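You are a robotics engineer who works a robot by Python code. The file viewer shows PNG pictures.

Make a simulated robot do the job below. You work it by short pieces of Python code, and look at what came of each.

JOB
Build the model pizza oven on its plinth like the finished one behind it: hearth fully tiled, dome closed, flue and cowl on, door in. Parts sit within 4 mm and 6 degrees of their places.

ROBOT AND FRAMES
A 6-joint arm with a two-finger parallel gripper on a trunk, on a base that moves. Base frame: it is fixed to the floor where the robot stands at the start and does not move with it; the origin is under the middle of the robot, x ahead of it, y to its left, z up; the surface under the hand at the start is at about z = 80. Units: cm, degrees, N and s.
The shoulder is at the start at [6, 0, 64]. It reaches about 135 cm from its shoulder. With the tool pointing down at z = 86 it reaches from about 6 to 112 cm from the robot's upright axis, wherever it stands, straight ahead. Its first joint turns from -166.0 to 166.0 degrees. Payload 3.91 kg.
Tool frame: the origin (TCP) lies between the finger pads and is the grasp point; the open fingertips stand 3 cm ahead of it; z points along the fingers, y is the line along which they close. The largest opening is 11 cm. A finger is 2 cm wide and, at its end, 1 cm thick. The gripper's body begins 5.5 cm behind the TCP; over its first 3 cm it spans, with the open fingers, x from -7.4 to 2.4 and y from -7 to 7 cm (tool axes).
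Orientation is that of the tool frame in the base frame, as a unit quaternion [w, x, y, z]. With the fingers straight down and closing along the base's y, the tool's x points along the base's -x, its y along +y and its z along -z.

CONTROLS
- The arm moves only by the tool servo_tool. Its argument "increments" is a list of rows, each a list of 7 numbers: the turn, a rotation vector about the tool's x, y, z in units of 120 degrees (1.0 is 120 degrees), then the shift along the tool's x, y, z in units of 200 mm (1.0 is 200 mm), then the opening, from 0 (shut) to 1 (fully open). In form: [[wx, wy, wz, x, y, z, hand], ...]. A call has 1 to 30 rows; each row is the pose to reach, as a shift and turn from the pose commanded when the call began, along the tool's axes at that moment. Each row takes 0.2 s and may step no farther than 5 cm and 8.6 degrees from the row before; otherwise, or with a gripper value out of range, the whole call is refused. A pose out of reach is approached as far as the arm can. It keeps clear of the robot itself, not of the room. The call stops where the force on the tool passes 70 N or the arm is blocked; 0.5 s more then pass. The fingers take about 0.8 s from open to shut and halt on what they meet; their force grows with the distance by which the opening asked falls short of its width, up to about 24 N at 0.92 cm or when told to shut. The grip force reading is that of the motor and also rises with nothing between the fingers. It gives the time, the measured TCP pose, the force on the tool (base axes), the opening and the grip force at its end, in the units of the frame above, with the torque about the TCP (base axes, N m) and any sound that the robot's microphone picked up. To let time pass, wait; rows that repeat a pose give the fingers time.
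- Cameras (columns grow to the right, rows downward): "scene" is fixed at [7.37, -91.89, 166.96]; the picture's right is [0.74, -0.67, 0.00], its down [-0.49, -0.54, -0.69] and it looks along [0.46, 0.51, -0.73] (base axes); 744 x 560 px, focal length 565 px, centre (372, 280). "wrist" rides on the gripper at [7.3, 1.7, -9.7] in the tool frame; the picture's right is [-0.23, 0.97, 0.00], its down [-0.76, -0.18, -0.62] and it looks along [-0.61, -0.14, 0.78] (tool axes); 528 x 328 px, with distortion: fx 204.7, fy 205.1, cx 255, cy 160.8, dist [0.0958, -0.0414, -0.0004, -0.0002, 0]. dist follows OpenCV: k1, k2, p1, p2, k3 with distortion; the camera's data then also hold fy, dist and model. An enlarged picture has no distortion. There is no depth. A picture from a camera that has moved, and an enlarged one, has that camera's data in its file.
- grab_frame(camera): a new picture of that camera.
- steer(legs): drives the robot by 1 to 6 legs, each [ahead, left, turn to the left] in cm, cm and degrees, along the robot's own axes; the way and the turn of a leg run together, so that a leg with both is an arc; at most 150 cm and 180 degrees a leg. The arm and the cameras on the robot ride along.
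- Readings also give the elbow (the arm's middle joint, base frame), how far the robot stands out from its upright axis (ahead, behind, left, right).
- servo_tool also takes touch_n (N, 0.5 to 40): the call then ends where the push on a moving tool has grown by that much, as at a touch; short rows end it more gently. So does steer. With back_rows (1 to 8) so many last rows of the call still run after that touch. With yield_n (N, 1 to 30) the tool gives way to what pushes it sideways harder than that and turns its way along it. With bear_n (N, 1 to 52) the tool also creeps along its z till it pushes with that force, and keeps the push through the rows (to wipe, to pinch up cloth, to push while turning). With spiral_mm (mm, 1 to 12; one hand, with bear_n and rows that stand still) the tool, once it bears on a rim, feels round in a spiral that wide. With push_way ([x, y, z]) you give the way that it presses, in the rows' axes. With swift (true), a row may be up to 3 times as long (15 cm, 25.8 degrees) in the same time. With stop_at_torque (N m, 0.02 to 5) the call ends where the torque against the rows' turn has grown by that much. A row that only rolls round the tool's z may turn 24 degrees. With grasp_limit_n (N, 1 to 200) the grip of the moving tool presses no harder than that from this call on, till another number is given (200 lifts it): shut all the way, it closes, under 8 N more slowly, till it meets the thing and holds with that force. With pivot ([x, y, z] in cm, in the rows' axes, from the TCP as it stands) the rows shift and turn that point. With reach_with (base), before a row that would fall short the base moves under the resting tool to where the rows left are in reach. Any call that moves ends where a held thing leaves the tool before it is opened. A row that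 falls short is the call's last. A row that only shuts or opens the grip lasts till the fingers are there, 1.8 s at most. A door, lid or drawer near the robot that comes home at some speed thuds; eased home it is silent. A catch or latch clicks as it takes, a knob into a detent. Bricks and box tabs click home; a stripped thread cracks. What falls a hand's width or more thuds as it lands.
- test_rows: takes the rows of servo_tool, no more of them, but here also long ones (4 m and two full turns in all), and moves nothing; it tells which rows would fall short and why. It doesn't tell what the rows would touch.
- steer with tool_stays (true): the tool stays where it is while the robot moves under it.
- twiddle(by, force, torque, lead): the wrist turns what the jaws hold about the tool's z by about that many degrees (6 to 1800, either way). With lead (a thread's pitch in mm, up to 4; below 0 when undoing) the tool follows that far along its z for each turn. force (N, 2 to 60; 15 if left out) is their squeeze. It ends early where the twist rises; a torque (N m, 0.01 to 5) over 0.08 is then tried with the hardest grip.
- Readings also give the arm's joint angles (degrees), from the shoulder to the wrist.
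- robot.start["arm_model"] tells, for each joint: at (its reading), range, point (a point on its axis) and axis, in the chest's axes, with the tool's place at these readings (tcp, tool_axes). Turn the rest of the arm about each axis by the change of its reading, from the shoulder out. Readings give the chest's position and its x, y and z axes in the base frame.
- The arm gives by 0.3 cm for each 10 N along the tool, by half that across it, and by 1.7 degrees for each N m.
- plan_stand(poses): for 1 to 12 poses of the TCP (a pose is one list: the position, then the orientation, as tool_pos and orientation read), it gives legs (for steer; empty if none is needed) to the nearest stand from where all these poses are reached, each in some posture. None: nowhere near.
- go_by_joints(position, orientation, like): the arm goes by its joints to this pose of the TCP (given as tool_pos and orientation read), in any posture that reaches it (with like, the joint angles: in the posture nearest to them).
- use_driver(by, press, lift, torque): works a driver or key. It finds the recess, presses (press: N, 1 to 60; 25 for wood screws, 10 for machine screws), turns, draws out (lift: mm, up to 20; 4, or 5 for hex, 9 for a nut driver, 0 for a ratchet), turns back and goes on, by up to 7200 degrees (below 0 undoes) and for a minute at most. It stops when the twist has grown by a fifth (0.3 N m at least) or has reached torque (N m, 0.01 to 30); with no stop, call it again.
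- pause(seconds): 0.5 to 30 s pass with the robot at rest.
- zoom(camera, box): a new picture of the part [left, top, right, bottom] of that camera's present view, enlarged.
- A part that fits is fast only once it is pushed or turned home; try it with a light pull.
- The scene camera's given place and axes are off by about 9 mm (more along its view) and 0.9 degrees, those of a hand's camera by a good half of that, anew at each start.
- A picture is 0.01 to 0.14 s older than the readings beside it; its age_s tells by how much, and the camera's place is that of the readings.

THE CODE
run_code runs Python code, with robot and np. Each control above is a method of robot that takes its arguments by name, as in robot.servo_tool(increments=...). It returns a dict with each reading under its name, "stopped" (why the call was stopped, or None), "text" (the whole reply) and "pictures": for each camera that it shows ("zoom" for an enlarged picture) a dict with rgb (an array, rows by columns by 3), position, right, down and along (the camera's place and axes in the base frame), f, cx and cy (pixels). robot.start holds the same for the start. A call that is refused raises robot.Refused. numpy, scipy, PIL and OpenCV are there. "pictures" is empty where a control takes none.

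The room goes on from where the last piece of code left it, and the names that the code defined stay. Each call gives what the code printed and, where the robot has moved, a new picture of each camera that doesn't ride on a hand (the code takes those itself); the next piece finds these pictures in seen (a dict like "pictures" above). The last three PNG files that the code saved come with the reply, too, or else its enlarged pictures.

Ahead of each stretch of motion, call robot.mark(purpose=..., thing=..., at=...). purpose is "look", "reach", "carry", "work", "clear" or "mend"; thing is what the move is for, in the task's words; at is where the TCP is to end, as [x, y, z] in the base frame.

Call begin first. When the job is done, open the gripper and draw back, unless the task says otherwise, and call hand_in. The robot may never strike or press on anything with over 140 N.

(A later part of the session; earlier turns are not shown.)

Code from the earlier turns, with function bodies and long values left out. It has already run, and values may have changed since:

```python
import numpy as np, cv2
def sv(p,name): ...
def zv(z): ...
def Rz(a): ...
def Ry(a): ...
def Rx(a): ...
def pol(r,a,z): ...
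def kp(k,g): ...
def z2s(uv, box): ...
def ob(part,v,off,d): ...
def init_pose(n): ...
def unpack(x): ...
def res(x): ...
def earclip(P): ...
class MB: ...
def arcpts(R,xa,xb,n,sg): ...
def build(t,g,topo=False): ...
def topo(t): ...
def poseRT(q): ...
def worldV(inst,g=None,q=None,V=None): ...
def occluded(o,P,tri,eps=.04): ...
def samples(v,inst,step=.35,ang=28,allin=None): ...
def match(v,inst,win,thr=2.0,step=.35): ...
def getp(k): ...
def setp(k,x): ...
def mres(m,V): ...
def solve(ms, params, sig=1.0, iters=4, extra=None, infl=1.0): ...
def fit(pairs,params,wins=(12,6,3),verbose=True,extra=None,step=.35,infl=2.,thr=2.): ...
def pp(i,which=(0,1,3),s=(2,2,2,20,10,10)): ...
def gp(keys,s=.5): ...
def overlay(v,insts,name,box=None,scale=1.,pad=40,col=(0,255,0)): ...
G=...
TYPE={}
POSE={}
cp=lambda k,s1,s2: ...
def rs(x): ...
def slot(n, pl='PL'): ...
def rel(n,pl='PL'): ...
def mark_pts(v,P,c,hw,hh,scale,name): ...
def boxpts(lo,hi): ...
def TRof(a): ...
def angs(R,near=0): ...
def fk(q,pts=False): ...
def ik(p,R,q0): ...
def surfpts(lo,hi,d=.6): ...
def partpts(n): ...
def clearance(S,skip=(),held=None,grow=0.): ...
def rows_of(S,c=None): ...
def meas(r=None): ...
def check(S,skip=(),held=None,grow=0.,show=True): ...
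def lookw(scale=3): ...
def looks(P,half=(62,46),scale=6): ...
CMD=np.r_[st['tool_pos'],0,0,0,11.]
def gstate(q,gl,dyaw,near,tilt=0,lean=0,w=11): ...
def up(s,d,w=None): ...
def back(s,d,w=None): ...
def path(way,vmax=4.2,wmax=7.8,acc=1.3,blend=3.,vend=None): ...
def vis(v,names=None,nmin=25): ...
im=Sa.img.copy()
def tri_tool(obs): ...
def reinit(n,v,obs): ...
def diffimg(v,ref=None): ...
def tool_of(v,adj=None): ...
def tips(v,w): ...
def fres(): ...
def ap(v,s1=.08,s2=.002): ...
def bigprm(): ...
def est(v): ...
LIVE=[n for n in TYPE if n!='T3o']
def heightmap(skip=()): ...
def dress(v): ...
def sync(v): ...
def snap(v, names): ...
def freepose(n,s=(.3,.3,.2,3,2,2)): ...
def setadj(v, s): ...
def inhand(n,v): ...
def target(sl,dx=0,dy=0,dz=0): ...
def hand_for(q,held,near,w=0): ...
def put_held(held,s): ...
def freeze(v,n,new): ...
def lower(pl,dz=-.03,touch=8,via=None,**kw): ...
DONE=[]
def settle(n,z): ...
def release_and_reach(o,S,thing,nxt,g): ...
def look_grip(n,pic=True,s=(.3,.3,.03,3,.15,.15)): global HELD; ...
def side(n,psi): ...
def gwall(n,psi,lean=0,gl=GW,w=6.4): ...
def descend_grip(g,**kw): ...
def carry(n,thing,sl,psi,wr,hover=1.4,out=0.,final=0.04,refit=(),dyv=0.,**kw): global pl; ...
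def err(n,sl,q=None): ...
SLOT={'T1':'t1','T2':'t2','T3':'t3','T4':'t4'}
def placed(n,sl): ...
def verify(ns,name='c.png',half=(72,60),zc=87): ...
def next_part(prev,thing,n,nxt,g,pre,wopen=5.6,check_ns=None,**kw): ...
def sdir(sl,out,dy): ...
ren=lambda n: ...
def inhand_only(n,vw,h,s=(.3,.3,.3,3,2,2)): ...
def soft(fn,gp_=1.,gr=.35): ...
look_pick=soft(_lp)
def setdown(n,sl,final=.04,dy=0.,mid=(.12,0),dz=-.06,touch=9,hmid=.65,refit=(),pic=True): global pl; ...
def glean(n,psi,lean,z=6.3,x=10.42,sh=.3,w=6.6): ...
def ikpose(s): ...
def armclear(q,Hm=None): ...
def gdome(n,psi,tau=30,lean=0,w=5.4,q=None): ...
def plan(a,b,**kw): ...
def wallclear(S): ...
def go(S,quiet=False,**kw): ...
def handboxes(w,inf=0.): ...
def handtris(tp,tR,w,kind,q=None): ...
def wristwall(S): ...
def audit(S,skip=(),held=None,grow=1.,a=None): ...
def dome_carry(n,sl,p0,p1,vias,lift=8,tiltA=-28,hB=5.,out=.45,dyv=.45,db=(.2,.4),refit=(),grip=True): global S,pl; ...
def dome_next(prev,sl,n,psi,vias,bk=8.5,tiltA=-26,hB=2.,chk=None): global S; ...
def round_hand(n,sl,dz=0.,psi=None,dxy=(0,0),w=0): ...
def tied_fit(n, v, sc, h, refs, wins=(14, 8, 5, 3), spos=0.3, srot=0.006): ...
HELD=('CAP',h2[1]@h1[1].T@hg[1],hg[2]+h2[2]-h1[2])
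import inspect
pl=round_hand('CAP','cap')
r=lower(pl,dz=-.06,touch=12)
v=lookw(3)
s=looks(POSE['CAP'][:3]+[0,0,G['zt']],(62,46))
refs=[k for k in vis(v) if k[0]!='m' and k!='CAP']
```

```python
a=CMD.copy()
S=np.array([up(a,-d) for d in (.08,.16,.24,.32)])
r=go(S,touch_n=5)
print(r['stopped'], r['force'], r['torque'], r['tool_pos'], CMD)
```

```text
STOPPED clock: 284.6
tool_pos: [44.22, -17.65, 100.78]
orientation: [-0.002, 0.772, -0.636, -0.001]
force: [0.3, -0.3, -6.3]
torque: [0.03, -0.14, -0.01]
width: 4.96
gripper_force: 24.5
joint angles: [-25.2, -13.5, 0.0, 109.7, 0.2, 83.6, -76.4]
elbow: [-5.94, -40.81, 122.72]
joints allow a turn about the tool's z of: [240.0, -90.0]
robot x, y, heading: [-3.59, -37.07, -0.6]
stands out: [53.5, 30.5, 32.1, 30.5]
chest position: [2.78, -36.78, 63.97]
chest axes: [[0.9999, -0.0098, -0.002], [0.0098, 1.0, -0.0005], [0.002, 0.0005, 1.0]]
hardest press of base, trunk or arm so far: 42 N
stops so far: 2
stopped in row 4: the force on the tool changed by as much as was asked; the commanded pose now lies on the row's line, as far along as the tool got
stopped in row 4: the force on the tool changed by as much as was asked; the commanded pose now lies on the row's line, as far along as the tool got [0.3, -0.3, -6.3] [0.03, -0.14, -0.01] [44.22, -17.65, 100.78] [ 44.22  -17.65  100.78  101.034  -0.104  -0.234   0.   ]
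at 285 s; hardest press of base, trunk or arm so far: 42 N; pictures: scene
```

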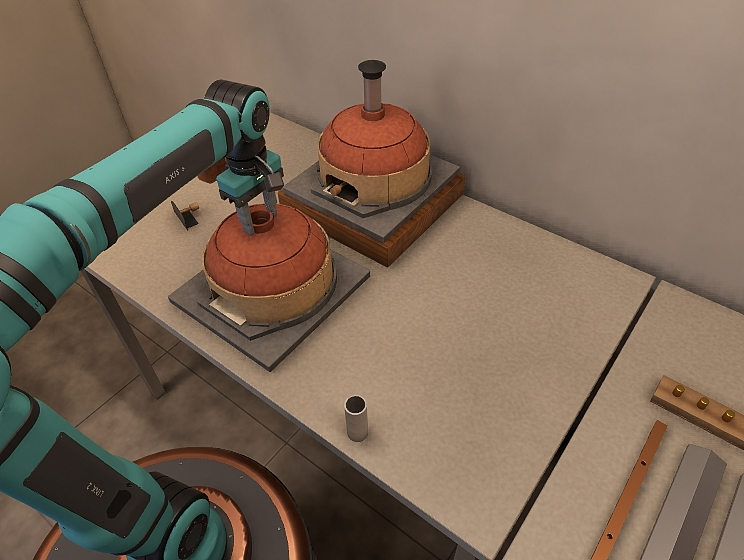

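```python
placed('CAP','cap')
print(POSE['FL'],POSE['CW'],POSE['DR'])
s=looks(POSE['FL'][:3]+[0,0,G['zt']+4.5],(50,40))
old=POSE['FL'].copy()
fit([(s,'FL')],freepose('FL',(1,1,.02,.01,.05,.05)))
print(POSE['FL']-old)
overlay(s,['FL'],'a.png')
sm=looks(POSE['mPL'][:3]+[0,0,G['zt']+22],(62,46))
sv(sm.img,'b.png') if hasattr(sm,'img') else print(dir(sm))
print({k:round(float(x),3) for k,x in G.items()})
print(LIVE, list(POSE))
```

```text
[ 35.211 -54.577   0.      2.213   0.      0.   ] [46.984 40.965  0.     0.     0.     0.   ] [ 40.435  15.073   0.    172.316   0.      0.   ]
s158/FL 130/131 0.10
[-0.001  0.001  0.    -0.     0.004  0.001]
{'zt': 80.086, 'ri': 8.595, 'ro': 12.439, 'hw': 6.955, 'aw': 25.545, 'aa': 51.319, 'hl': 0.493, 'rl': 12.087, 'ch': 0.604, 'cw': 0.613, 'wrw': 0.505, 'wrh': 0.516, 'wr0': 9.339, 'wr1': 11.323, 'dri': 7.86, 'dro': 11.725, 'dmo': 11.165, 'dmi': 7.084, 'dz1': 2.17, 'dso': 9.484, 'dto': 9.224, 'dtl': 8.973, 'dti': 5.681, 'hd': 4.46, 'hdl': 0.405, 'ad': 25.685, 'Rt': 8.344, 'ht': 1.5, 't1x': 3.261, 't2a': 3.094, 't2b': -1.967, 't3a': -2.059, 't3b': -7.119, 'thx': 2.833, 'thy': 4.415, 'hs': 1.98, 'pz': 3.17, 'sx0': -15.9, 'sx1': 14.3, 'sy': 14.3, 'pr': 8.575, 'pki': 12.767, 'pko': 13.27, 'hk': 0.597, 'pxa': -7.35, 'pya': 4.538, 'pxf': -13.762, 'pxi': -13.139, 'pyb': 7.48, 'kbl': 1.886, 'kb0': 12.513, 'kb1': 13.027, 'kba': 146.674, 'rw': 0.499, 'rh': 0.512, 'rib0': 9.371, 'rib1': 11.366, 'cR': 8.683, 'ce': 0.483, 'cm': 2.0, 'cco': 2.496, 'cz0': 2.784, 'cz1': 4.579, 'cci': 2.039, 'cs': 2.667, 'chole': 1.652, 'fi': 1.539, 'fo': 1.795, 'fh': 8.996, 'k0': 1.436, 'kz0': 1.102, 'k1': 1.983, 'kz1': 2.382, 'kn': 1.2, 'kz2': 2.891, 'k2': 2.791, 'kz3': 2.893, 'kz4': 4.54, 'dw': 4.315, 'dh0': 3.216, 'dh1': 4.691, 'dt': 0.194, 'fw': 3.495, 'fl': 2.931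, 'ft': 0.021, 'rr': 0.42, 'kz': 2.367, 'kr': 0.88, 'kx0': 3.001, 'kx1': 4.734, 'ao': 4.539, 'ah0': 3.513, 'ah1': 5.231, 'fz': 3.005, 'fx': 0.981, 'fy': 0.068, 'rlb': 11.886, 'pkb': 12.571, 'dtb': 8.83}
['AR', 'D1', 'D2', 'D3', 'D4', 'D5', 'D6', 'D7', 'PL', 'T1', 'T2', 'T3', 'T4', 'W1', 'W2', 'W3', 'W4', 'W5', 'FL', 'CAP', 'CW', 'DR', 'mPL', 'mt4', 'march', 'mdoor', 'mcap', 'mflue', 'mcowl', 'mw-2', 'mw-1', 'mw0', 'mw1', 'mw2', 'md-3', 'md-2', 'md-1', 'md0', 'md1', 'md2', 'md3'] ['AR', 'D1', 'D2', 'D3', 'D4', 'D5', 'D6', 'D7', 'PL', 'T1', 'T2', 'T3', 'T4', 'W1', 'W2', 'W3', 'W4', 'W5', 'FL', 'CAP', 'CW', 'DR', 'mPL', 'mt4', 'march', 'mdoor', 'mcap', 'mflue', 'mcowl', 'mw-2', 'mw-1', 'mw0', 'mw1', 'mw2', 'md-3', 'md-2', 'md-1', 'md0', 'md1', 'md2', 'md3', 'T3o', 'T3a', 'T1o', 'T2o', 'T4o', 'W2o', 'W5o', 'T3b', 'ARo']
at 285 s; hardest press of base, trunk or arm so far: 42 N; pictures: a.png, b.png
```

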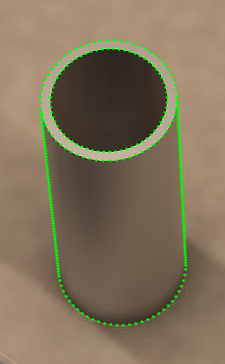

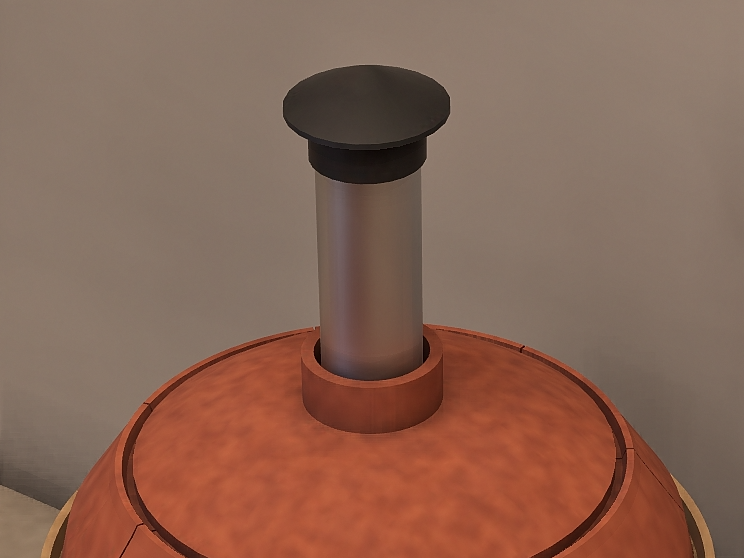

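```python
o=CMD.copy(); o[6]=7.
g=np.r_[POSE['FL'][:2],G['zt']+8.0,100.,0,0,7.]
pre=up(g,5.5)
way=[o,up(o,5.0),np.r_[o[:2]+(pre[:2]-o[:2])*.15,o[2]+5.5,o[3:]],np.r_[o[:2]+(pre[:2]-o[:2])*.8,o[2]+1,pre[3:]],up(pre,2.5),pre]
S=path(way)
print(len(S)); print(S.round(1))
print(audit(S,skip=('CAP',),a=o))
print(audit(S[4:],a=S[3]))
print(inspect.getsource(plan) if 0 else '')
```

```text
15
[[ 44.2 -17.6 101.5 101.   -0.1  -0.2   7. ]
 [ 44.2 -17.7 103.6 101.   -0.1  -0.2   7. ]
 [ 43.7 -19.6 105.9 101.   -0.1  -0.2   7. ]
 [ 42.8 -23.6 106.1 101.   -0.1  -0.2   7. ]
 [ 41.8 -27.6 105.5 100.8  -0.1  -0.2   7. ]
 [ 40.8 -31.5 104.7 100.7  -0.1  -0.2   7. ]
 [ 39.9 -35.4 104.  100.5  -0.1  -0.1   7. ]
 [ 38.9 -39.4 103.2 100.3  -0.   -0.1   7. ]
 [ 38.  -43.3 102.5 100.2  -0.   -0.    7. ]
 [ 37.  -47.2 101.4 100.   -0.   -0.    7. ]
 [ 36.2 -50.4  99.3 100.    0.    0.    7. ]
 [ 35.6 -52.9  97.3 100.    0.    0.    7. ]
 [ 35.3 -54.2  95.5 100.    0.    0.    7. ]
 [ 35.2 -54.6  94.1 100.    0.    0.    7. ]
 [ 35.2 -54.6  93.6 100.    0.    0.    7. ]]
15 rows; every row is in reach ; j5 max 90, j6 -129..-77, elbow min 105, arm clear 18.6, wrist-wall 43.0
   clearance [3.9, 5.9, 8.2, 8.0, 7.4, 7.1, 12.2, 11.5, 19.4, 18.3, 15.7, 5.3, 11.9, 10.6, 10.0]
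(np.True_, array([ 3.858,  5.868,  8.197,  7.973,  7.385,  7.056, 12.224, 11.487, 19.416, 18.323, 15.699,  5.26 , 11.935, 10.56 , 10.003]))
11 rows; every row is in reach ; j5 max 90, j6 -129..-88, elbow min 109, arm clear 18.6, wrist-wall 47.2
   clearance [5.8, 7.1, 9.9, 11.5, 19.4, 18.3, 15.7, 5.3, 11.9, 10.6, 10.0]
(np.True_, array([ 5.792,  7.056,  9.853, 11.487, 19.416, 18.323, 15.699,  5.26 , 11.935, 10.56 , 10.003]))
at 285 s; hardest press of base, trunk or arm so far: 42 N; pictures: scene
```

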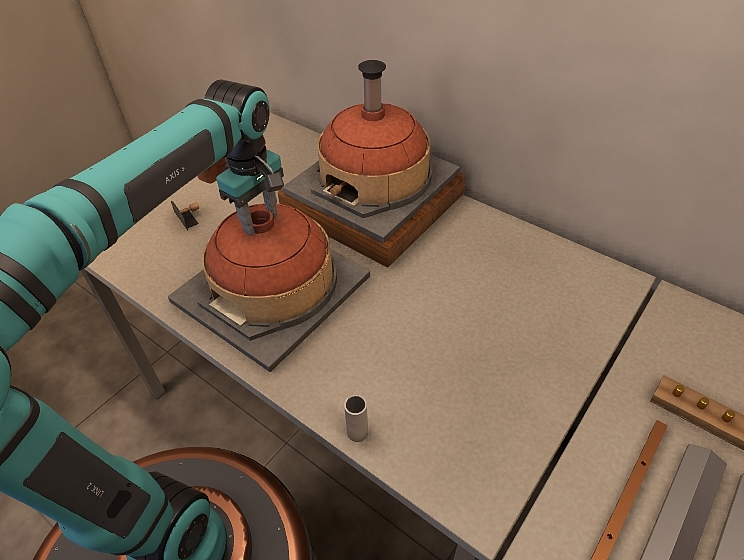

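```python
r=release_and_reach(o,S,'dome cap','flue',g)
v=look_pick('FL')
print(POSE['FL'],CMD)
verify(['CAP'])
```

```text
t 288.8 w 6.98 F [0.3, -0.3, -0.2] T [-0.01, 0.01, -0.01] grip 0.1 q [28.1, -21.5, 0.0, 123.5, -0.2, 78.0, -128.8]
w161/FL 118/129 0.15
hand est-cmd [-0.042  0.006 -0.027 -0.002  0.139  0.172] part moved [-0.    -0.001  0.     0.     0.     0.   ]
[ 35.21  -54.576   0.      2.213   0.004   0.001] [ 35.169 -54.569  93.559  99.999   0.048   0.06    7.   ]
   CAP cap [-0.011 -0.023  0.019 -8.266]
at 289 s; hardest press of base, trunk or arm so far: 42 N; pictures: scene, a.png, b.png, c.png
```

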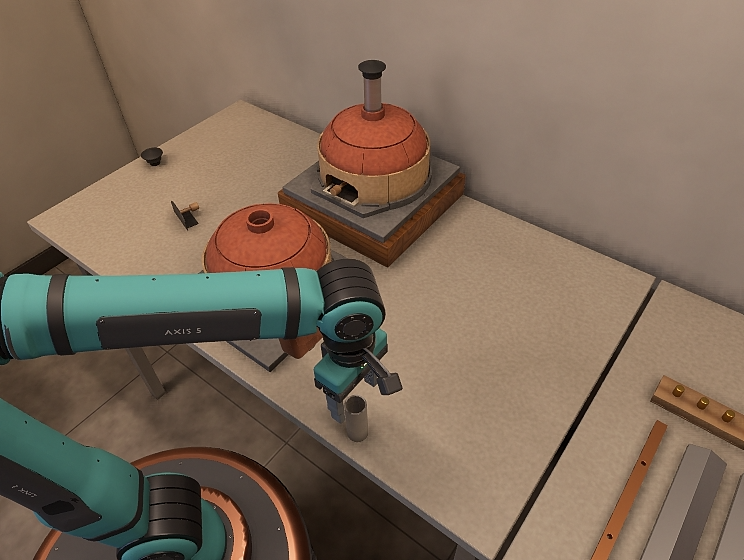

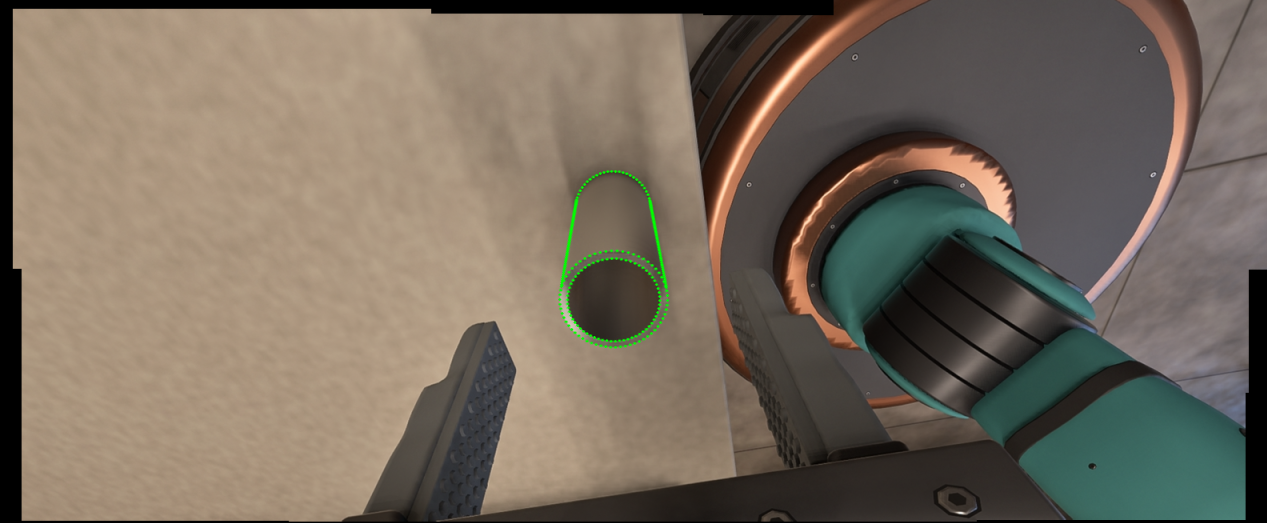

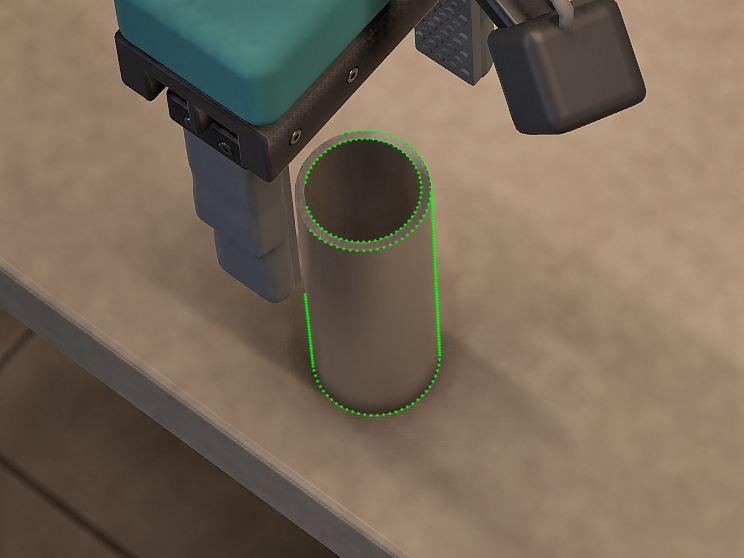

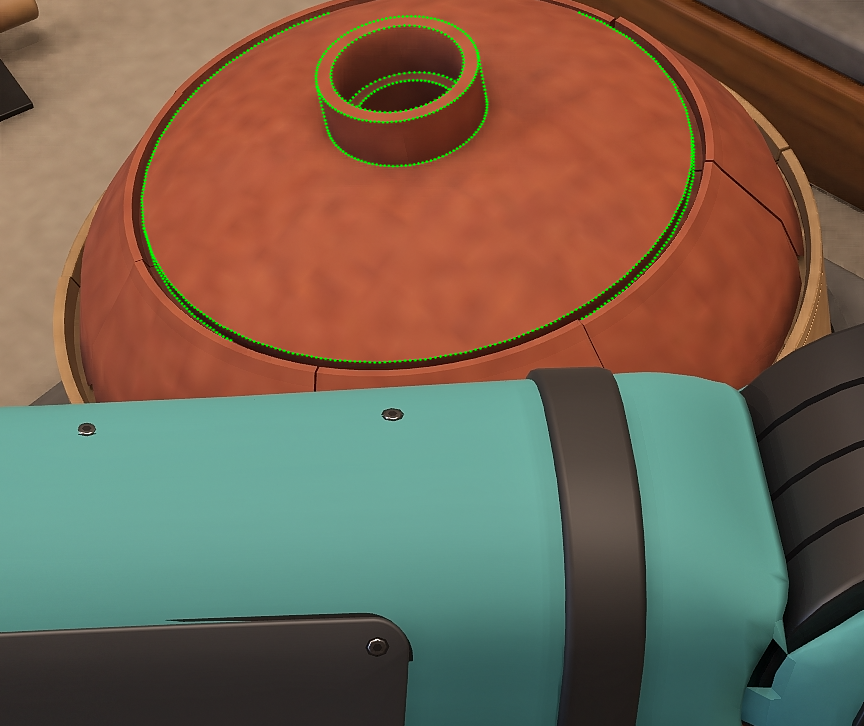

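```python
g=np.r_[POSE['FL'][:2],G['zt']+8.0,100.,0,0,7.]
r=descend_grip(g)
v=look_grip('FL',s=(.3,.3,.03,.01,.3,.3))
print(POSE['FL'],HELD)
```

```text
t 291.1 w 3.48 F [-1.5, 0.2, -0.2] T [0.03, 0.01, -0.01] grip 23.9 q [28.2, -20.5, 0.0, 128.4, -0.2, 72.1, -128.9]
w163/FL 93/102 0.20
hand est-cmd [ 0.005  0.006  0.138 -0.001 -0.034 -0.036] part moved [-0.009  0.027 -0.033  0.     0.324  0.061] origin in hand [-0.018  0.015  8.17 ]
[ 35.201 -54.549  -0.033   2.213   0.329   0.062] ('FL', array([[ 0.135, -0.991,  0.005],
       [-0.991, -0.135, -0.001],
       [ 0.001, -0.005, -1.   ]]), array([-0.018,  0.015,  8.17 ]))
at 291 s; hardest press of base, trunk or arm so far: 42 N; pictures: scene, a.png
```

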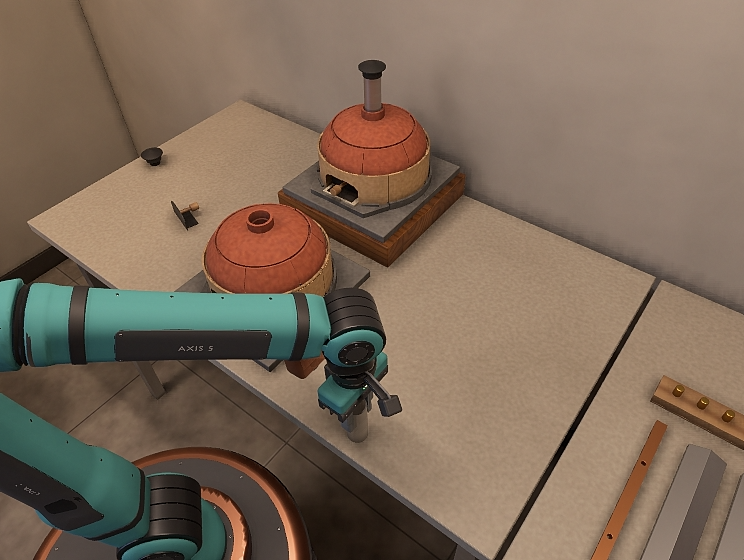

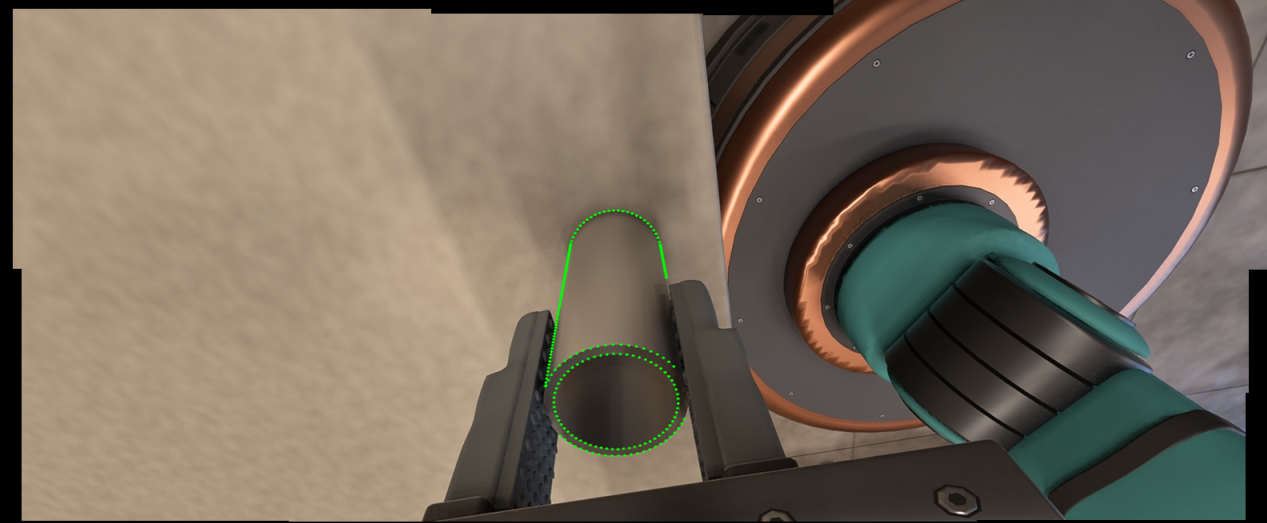

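```python
pl=round_hand('FL','flue'); print(pl)
a=CMD.copy(); hov=up(pl,1.91+1.0)
d=hov[:2]-a[:2]
way=[a,up(a,5.),np.r_[a[:2]+d*.25,a[2]+14,a[3:]],np.r_[a[:2]+d*.62,hov[2]+2.5,hov[3:]],up(hov,2.5),hov]
S=path(way,vend=.6)
print(S.round(1))
ok,c=audit(S,skip=('FL',),held=HELD,a=a)
if ok:
    robot.mark(purpose='carry',thing='flue',at=pl[:3].round(1).tolist())
    r=go(S)
    v=lookw(3); setadj(v,CMD); s=looks(slot('flue')[:3]+[0,0,G['zt']+4],(62,46))
    put_held(HELD,CMD)
    refs=[k for k in vis(v) if k[0]!='m' and k!='FL']; print(refs)
    tied_fit('FL',v,s,HELD,refs)
    print(rel('FL'), est(v)-v.cmd[:6], slot('flue'))
    overlay(v,refs+['FL'],'a.png',box=[0,0,1584,654],scale=.8)
    overlay(s,['CAP','FL'],'b.png')
```

```text
[ 44.23  -17.538 105.509 100.     -0.038   0.298   0.   ]
[[ 35.2 -54.6  88.9 100.    0.    0.    0. ]
 [ 35.2 -54.5  90.9 100.    0.    0.    0. ]
 [ 35.5 -53.4  94.  100.    0.    0.    0. ]
 [ 36.2 -50.6  96.9 100.    0.    0.    0. ]
 [ 36.9 -47.7  99.8 100.    0.    0.    0. ]
 [ 37.6 -44.6 102.5 100.   -0.    0.    0. ]
 [ 38.5 -41.2 104.7 100.   -0.    0.1   0. ]
 [ 39.3 -37.8 106.9 100.   -0.    0.2   0. ]
 [ 40.1 -34.4 109.1 100.   -0.    0.2   0. ]
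 [ 41.  -30.7 110.7 100.   -0.    0.3   0. ]
 [ 42.  -26.9 110.9 100.   -0.    0.3   0. ]
 [ 42.7 -23.7 110.9 100.   -0.    0.3   0. ]
 [ 43.4 -21.  110.9 100.   -0.    0.3   0. ]
 [ 43.9 -18.9 110.7 100.   -0.    0.3   0. ]
 [ 44.2 -17.8 109.8 100.   -0.    0.3   0. ]
 [ 44.2 -17.5 108.8 100.   -0.    0.3   0. ]
 [ 44.2 -17.5 108.4 100.   -0.    0.3   0. ]]
17 rows; every row is in reach ; j5 max 95, j6 -129..-75, elbow min 99, arm clear 19.6, wrist-wall 42.9
   clearance [0.6, 2.6, 5.7, 8.7, 11.5, 14.2, 13.3, 13.5, 14.9, 7.9, 6.1, 5.3, 3.5, 3.3, 2.3, 1.4, 1.0]
t 295.0 w 3.48 F [-0.5, -0.4, -1.1] T [-0.02, 0.01, -0.02] grip 24.2 q [-25.5, -13.0, 0.0, 101.2, -0.2, 91.9, -75.3]
['AR', 'D2', 'D3', 'D4', 'D5', 'D6', 'D7', 'W1', 'W3', 'CAP', 'DR']
w164/AR 89/89 0.64 | w164/D2 53/55 0.50 | w164/D3 83/99 0.84 | w164/D4 120/124 0.14 | w164/D5 28/33 0.32 | w164/D6 42/43 0.16 | w164/D7 36/36 0.20 | w164/W1 47/54 0.69 | w164/W3 37/37 0.31 | w164/CAP 170/184 0.18 | w164/DR 64/92 0.69 | w164/FL 101/104 0.17 | s165/FL 84/85 0.10
[-0.077 -0.018 20.238 -8.167  0.013  0.31 ] [-0.026 -0.036  0.08   0.178  0.295 -0.057] [ 44.225 -17.564  17.253  10.559   0.      0.   ]
at 295 s; hardest press of base, trunk or arm so far: 42 N; pictures: scene, a.png, b.png
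```

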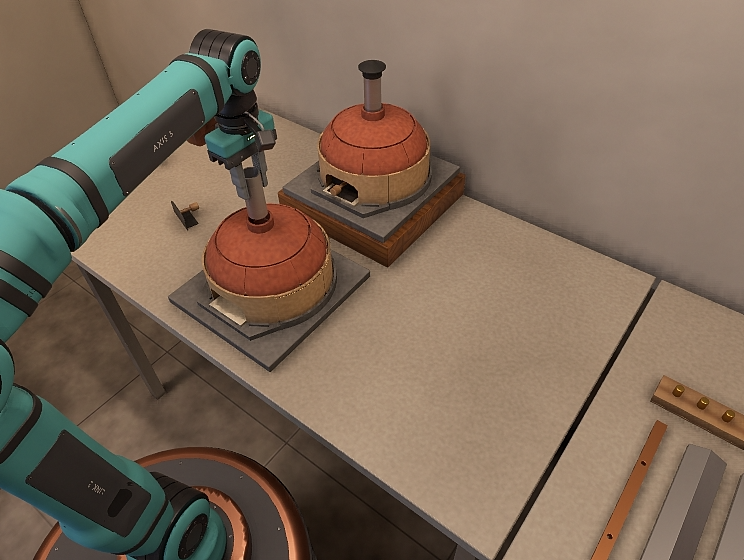

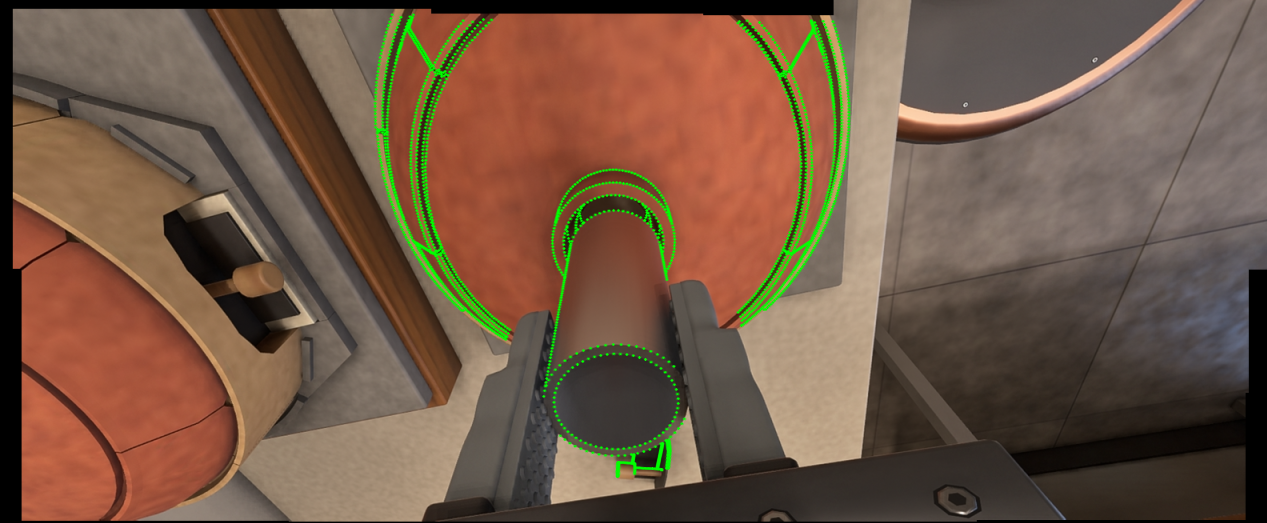

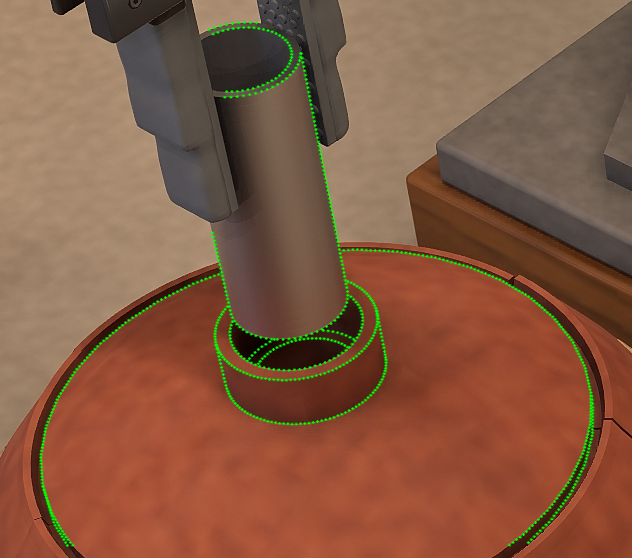

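```python
CMD[:3]=est(v)[:3]; CMD[3:6]=v.cmd[3:6]
dxy=POSE['CAP'][:2]-POSE['FL'][:2]
pl=CMD.copy(); pl[:2]+=dxy; pl[2]-=POSE['FL'][2]-slot('flue')[2]-0.01
print(CMD,pl)
way=[CMD,np.r_[pl[:2],CMD[2]-.7,pl[3:]],up(pl,-.2)]
S=path(way,vmax=.5,acc=.3,blend=.25,vend=.08)
print(S[:,:3].round(2))
r=go(S,touch_n=4)
print(r['stopped'], r['force'], r['torque'], r['tool_pos'], CMD)
v=lookw(3); setadj(v,CMD); s=looks(slot('flue')[:3]+[0,0,G['zt']+4],(62,46))
refs=[k for k in vis(v) if k[0]!='m' and k not in('FL','DR')]; print(refs)
tied_fit('FL',v,s,HELD,refs)
print(rel('FL'), est(v)-v.cmd[:6], slot('flue'))
overlay(v,refs+['FL'],'a.png',box=[0,0,1584,654],scale=.8)
overlay(s,['CAP','FL'],'b.png')
```

```text
[ 44.204 -17.574 108.5   100.     -0.038   0.298   0.   ] [ 44.269 -17.568 105.525 100.     -0.038   0.298   0.   ]
[[ 44.22 -17.57 108.36]
 [ 44.25 -17.57 107.97]
 [ 44.27 -17.57 107.51]
 [ 44.27 -17.57 107.05]
 [ 44.27 -17.57 106.6 ]
 [ 44.27 -17.57 106.22]
 [ 44.27 -17.57 105.9 ]
 [ 44.27 -17.57 105.66]
 [ 44.27 -17.57 105.48]
 [ 44.27 -17.57 105.37]
 [ 44.27 -17.57 105.32]]
STOPPED clock: 297.7
tool_pos: [44.24, -17.62, 105.57]
orientation: [0.002, 0.767, -0.641, -0.001]
force: [0.9, 1.0, 0.2]
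torque: [-0.04, -0.05, 0.01]
width: 3.48
gripper_force: 23.9
joint angles: [-25.4, -13.2, 0.0, 104.4, -0.2, 89.0, -75.4]
elbow: [-5.6, -40.58, 122.45]
joints allow a turn about the tool's z of: [240.0, -90.0]
robot x, y, heading: [-3.59, -37.07, -0.6]
stands out: [53.5, 30.5, 32.2, 30.5]
chest position: [2.7, -36.61, 64.01]
chest axes: [[0.9999, -0.0099, -0.0018], [0.0098, 1.0, -0.0004], [0.0018, 0.0004, 1.0]]
hardest press of base, trunk or arm so far: 42 N
stops so far: 2
stopped in row 11: the force on the tool changed by as much as was asked; the commanded pose now lies on the row's line, as far along as the tool got
stopped in row 11: the force on the tool changed by as much as was asked; the commanded pose now lies on the row's line, as far along as the tool got [0.9, 1.0, 0.2] [-0.04, -0.05, 0.01] [44.24, -17.62, 105.57] [ 44.24  -17.62  105.57  100.227   0.249   0.059   0.   ]
['AR', 'D2', 'D3', 'D4', 'D5', 'D6', 'D7', 'W1', 'CAP']
w166/AR 76/80 0.90 | w166/D2 48/48 0.48 | w166/D3 74/93 0.92 | w166/D4 114/118 0.15 | w166/D5 34/36 0.30 | w166/D6 41/42 0.14 | w166/D7 37/38 0.25 | w166/W1 31/38 0.75 | w166/CAP 157/162 0.21 | w166/FL 83/87 0.18 | s167/FL 59/61 0.15
[-0.004 -0.123 17.396 -8.168  0.015  0.299] [ 0.051 -0.043  0.087 -0.051  0.008  0.169] [ 44.225 -17.564  17.253  10.559   0.      0.   ]
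at 298 s; hardest press of base, trunk or arm so far: 42 N; pictures: scene, a.png, b.png
```

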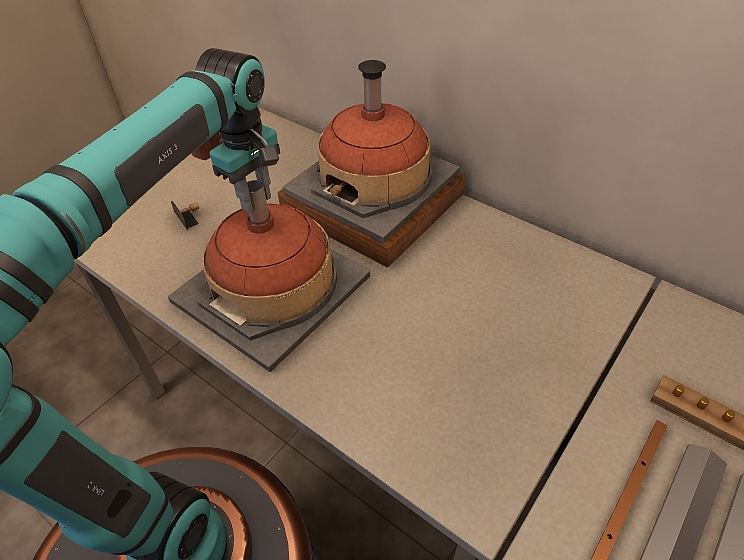

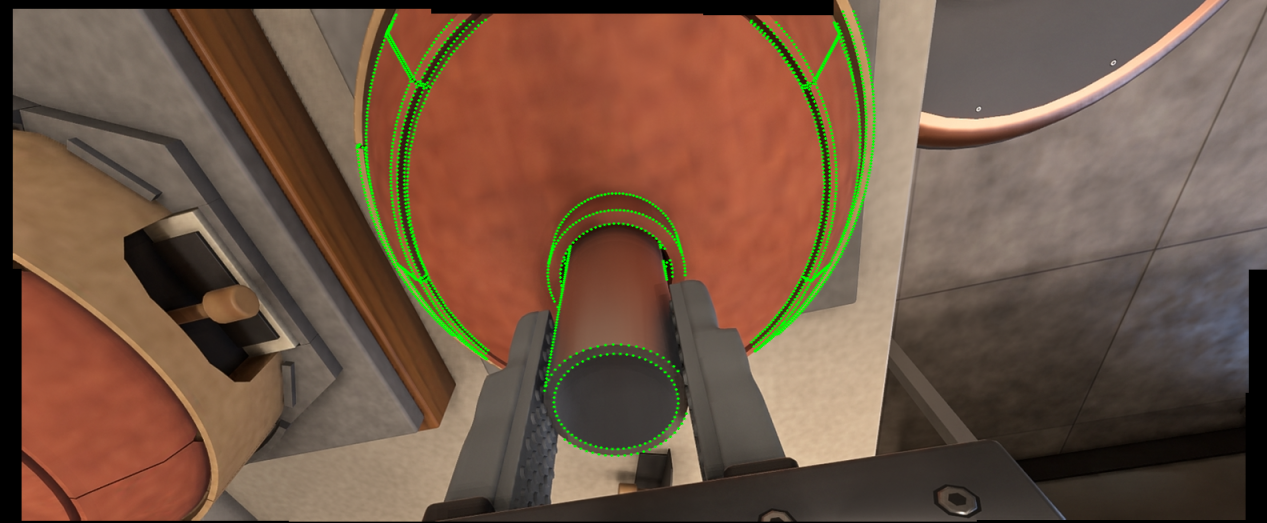

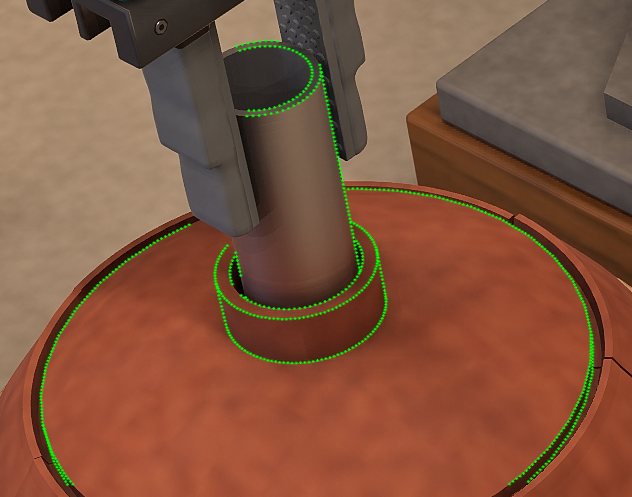

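```python
print('model flue',rel('mflue','mPL'),'mcap',rel('mcap','mPL'),'mcowl',rel('mcowl','mPL'),'mdoor',rel('mdoor','mPL'))
zf=POSE['FL'][2]
sc=looks(POSE['CW'][:3]+[0,0,G['zt']+2],(24,20))
old=POSE['CW'].copy()
fit([(sc,'CW')],freepose('CW',(1,1,.02,.01,.05,.05)))
print(POSE['CW']-old)
overlay(sc,['CW'],'a.png',box=[0,0,sc.img.shape[1],sc.img.shape[0]],scale=3)
im=sc.img.astype(float); sv(cv2.resize(np.clip(255*(im/255)**.55,0,255).astype(np.uint8),None,fx=3,fy=3,interpolation=cv2.INTER_CUBIC),'b.png')
print({k:round(float(G[k]),3) for k in G if k[0]=='k'})
print(TYPE['CW'], TYPE['mcowl'])
```

```text
model flue [ 0.     0.    17.253  0.     0.     0.   ] mcap [ 0.     0.    14.585  0.     0.     0.   ] mcowl [ 0.     0.    25.147  0.     0.     0.   ] mdoor [-9.7  -0.    3.48  0.    0.    0.  ]
Traceback (most recent call last):
  File "code115", line 5, in <module>
    fit([(sc,'CW')],freepose('CW',(1,1,.02,.01,.05,.05)))
    ~~~^^^^^^^^^^^^^^^^^^^^^^^^^^^^^^^^^^^^^^^^^^^^^^^^^^
ValueError: need at least one array to concatenate
at 298 s; hardest press of base, trunk or arm so far: 42 N; pictures: 1476_zoom.png
```

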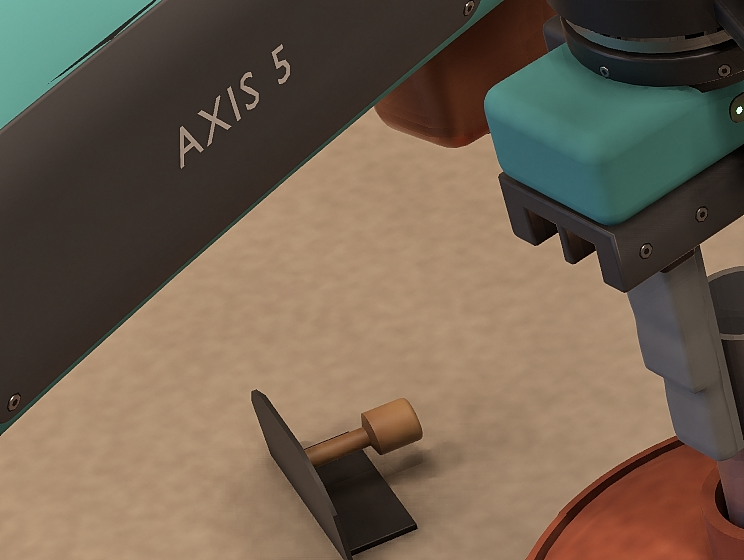

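```python
print([k for k in dir(sc) if not k.startswith('_')])
print(POSE['CW'])
print({k:round(float(G[k]),3) for k in G if k[0]=='k'})
POSE['FL'][2]=zf; SLOT['FL']='flue'; DONE.append('FL')
o=CMD.copy(); o[6]=7.
g=np.r_[POSE['CW'][:2],G['zt']+4.3,100.,0,0,9.]
pre=up(g,5.5)
d=pre[:2]-o[:2]
way=[o,up(o,6.5),np.r_[o[:2]+d*.15,o[2]+6.5,o[3:6],7.5],np.r_[o[:2]+d*.88,pre[2]+6,pre[3:]],up(pre,2.),pre]
S=path(way)
print(len(S)); print(S.round(1))
print(audit(S,skip=('FL',),a=o))
print(audit(S[3:],a=S[2]))
```

```text
['R0', 'adj', 'cmd', 'cx', 'cy', 'extra', 'f', 'hit', 'img', 'insts', 'kind', 'mask', 'name', 'p0', 'pose', 'proj', 'ray', 'rr', 'tR', 'tp', 'w']
[46.984 40.965  0.     0.     0.     0.   ]
{'kbl': 1.886, 'kb0': 12.513, 'kb1': 13.027, 'kba': 146.674, 'k0': 1.436, 'kz0': 1.102, 'k1': 1.983, 'kz1': 2.382, 'kn': 1.2, 'kz2': 2.891, 'k2': 2.791, 'kz3': 2.893, 'kz4': 4.54, 'kz': 2.367, 'kr': 0.88, 'kx0': 3.001, 'kx1': 4.734}
21
[[ 44.2 -17.6 106.3 100.2   0.2   0.1   7. ]
 [ 44.2 -17.6 108.3 100.2   0.2   0.1   7. ]
 [ 44.3 -16.9 111.3 100.2   0.2   0.1   7. ]
 [ 44.5 -13.1 112.1 100.2   0.2   0.1   7.3]
 [ 44.6  -9.1 111.8 100.2   0.2   0.1   7.5]
 [ 44.8  -5.2 110.7 100.2   0.2   0.1   7.6]
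 [ 45.   -1.4 109.3 100.2   0.2   0.    7.8]
 [ 45.2   2.4 107.8 100.2   0.2   0.    7.9]
 [ 45.4   6.1 106.4 100.1   0.2   0.    8. ]
 [ 45.5   9.9 105.  100.1   0.1   0.    8.2]
 [ 45.7  13.7 103.6 100.1   0.1   0.    8.3]
 [ 45.9  17.5 102.1 100.1   0.1   0.    8.4]
 [ 46.1  21.2 100.7 100.1   0.1   0.    8.6]
 [ 46.2  25.   99.3 100.    0.1   0.    8.7]
 [ 46.4  28.8  97.8 100.    0.    0.    8.8]
 [ 46.6  32.5  96.4 100.    0.    0.    8.9]
 [ 46.8  36.   94.7 100.    0.    0.    9. ]
 [ 46.9  38.7  93.2 100.    0.    0.    9. ]
 [ 47.   40.4  91.7 100.    0.    0.    9. ]
 [ 47.   40.9  90.5 100.    0.    0.    9. ]
 [ 47.   41.   89.9 100.    0.    0.    9. ]]
21 rows; every row is in reach ; j5 max 95, j6 -76..-40, elbow min 65, arm clear 9.1, wrist-wall 29.2
   clearance [4.1, 6.0, 9.0, 11.6, 12.1, 13.0, 20.3, 19.7, 22.5, 17.9, 15.8, 14.4, 13.6, 16.2, 14.7, 13.3, 11.6, 10.1, 8.6, 7.4, 6.8]
(np.True_, array([ 4.058,  6.022,  9.041, 11.578, 12.128, 13.028, 20.299, 19.656, 22.534, 17.869, 15.783, 14.352, 13.578, 16.173, 14.747, 13.292, 11.607, 10.082,  8.63 ,  7.364,
        6.8  ]))
18 rows; every row is in reach ; j5 max 95, j6 -71..-40, elbow min 65, arm clear 9.1, wrist-wall 29.2
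   clearance [11.1, 12.1, 12.7, 20.3, 19.7, 22.5, 17.9, 15.8, 14.4, 13.6, 16.2, 14.7, 13.3, 11.6, 10.1, 8.6, 7.4, 6.8]
(np.True_, array([11.091, 12.128, 12.728, 20.299, 19.656, 22.534, 17.869, 15.783, 14.352, 13.578, 16.173, 14.747, 13.292, 11.607, 10.082,  8.63 ,  7.364,  6.8  ]))
at 298 s; hardest press of base, trunk or arm so far: 42 N; pictures: scene
```

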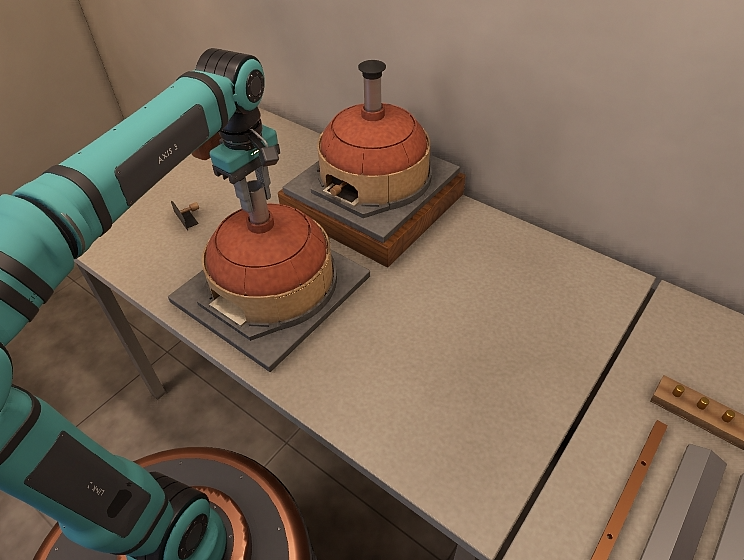

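```python
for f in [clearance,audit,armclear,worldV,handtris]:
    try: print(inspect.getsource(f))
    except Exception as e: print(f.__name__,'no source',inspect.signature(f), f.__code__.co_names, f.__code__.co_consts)
print(worldV('FL').min(0),worldV('FL').max(0))
```

```text
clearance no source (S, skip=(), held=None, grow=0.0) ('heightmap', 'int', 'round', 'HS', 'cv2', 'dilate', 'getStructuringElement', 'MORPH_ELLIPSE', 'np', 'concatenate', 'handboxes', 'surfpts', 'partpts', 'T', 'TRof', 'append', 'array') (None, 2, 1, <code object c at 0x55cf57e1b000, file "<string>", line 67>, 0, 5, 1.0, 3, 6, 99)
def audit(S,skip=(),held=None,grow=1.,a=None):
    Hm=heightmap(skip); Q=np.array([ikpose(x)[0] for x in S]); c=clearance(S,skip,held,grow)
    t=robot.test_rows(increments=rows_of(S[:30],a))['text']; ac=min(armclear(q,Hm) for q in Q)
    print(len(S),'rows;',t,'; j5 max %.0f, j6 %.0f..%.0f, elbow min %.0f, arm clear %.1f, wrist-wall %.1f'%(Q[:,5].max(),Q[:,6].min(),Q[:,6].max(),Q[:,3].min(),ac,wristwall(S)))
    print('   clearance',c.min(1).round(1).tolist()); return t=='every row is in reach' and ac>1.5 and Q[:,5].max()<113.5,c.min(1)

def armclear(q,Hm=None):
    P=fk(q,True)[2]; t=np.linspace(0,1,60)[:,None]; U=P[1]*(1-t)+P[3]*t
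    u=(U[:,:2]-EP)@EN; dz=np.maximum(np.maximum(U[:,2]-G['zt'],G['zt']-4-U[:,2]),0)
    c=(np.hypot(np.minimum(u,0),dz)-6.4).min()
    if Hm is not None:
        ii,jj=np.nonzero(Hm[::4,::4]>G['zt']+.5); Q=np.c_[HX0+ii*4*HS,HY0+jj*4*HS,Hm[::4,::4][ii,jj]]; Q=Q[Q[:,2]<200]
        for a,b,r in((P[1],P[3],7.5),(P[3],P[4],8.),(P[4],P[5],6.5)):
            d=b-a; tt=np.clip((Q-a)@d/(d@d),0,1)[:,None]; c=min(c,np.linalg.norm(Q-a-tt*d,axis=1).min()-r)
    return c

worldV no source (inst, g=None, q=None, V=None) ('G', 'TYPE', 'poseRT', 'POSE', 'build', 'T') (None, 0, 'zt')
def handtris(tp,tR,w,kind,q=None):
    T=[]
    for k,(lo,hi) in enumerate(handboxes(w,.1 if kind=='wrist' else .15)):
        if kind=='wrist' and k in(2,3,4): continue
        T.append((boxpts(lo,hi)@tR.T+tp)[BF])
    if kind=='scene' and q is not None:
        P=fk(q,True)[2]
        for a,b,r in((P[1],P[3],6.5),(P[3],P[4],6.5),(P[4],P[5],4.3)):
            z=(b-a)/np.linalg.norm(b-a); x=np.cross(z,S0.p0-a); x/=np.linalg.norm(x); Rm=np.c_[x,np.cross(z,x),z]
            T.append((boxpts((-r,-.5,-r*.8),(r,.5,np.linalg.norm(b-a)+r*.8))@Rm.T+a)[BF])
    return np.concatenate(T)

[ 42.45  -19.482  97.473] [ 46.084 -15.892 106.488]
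at 298 s; hardest press of base, trunk or arm so far: 42 N; pictures: none, as the robot has not moved
```

```python
r=release_and_reach(o,S,'flue','cowl',g)
vv,sc=look_pick('CW')
print(POSE['CW'],CMD)
s=looks(slot('flue')[:3]+[0,0,G['zt']+4],(62,46)); old=POSE['FL'].copy()
fit([(s,'FL'),(s,'CAP')],pp('FL',(0,1,2),(.1,.1,.1)))
print(rel('FL')); overlay(s,['FL','CAP'],'c.png')
```

```text
t 303.3 w 9.0 F [-0.5, -0.3, 0.9] T [-0.01, 0.0, -0.01] grip 0.1 q [-60.9, 30.9, 0.0, 65.5, -0.5, 83.5, -39.3]
w170/CW 77/106 0.48
hand est-cmd [ 0.385  0.278 -0.269 -0.017 -0.024  0.161] part moved [0.019 0.034 0.    0.    0.    0.   ]
[47.003 40.999  0.     0.     0.     0.   ] [47.368 41.243 89.617 99.994 -0.008  0.056  9.   ]
s171/FL 109/110 0.20 | s171/CAP 211/218 0.13
[-0.077 -0.099 17.396 -8.168  0.015  0.299]
at 303 s; hardest press of base, trunk or arm so far: 42 N; pictures: scene, a.png, b.png, c.png
```

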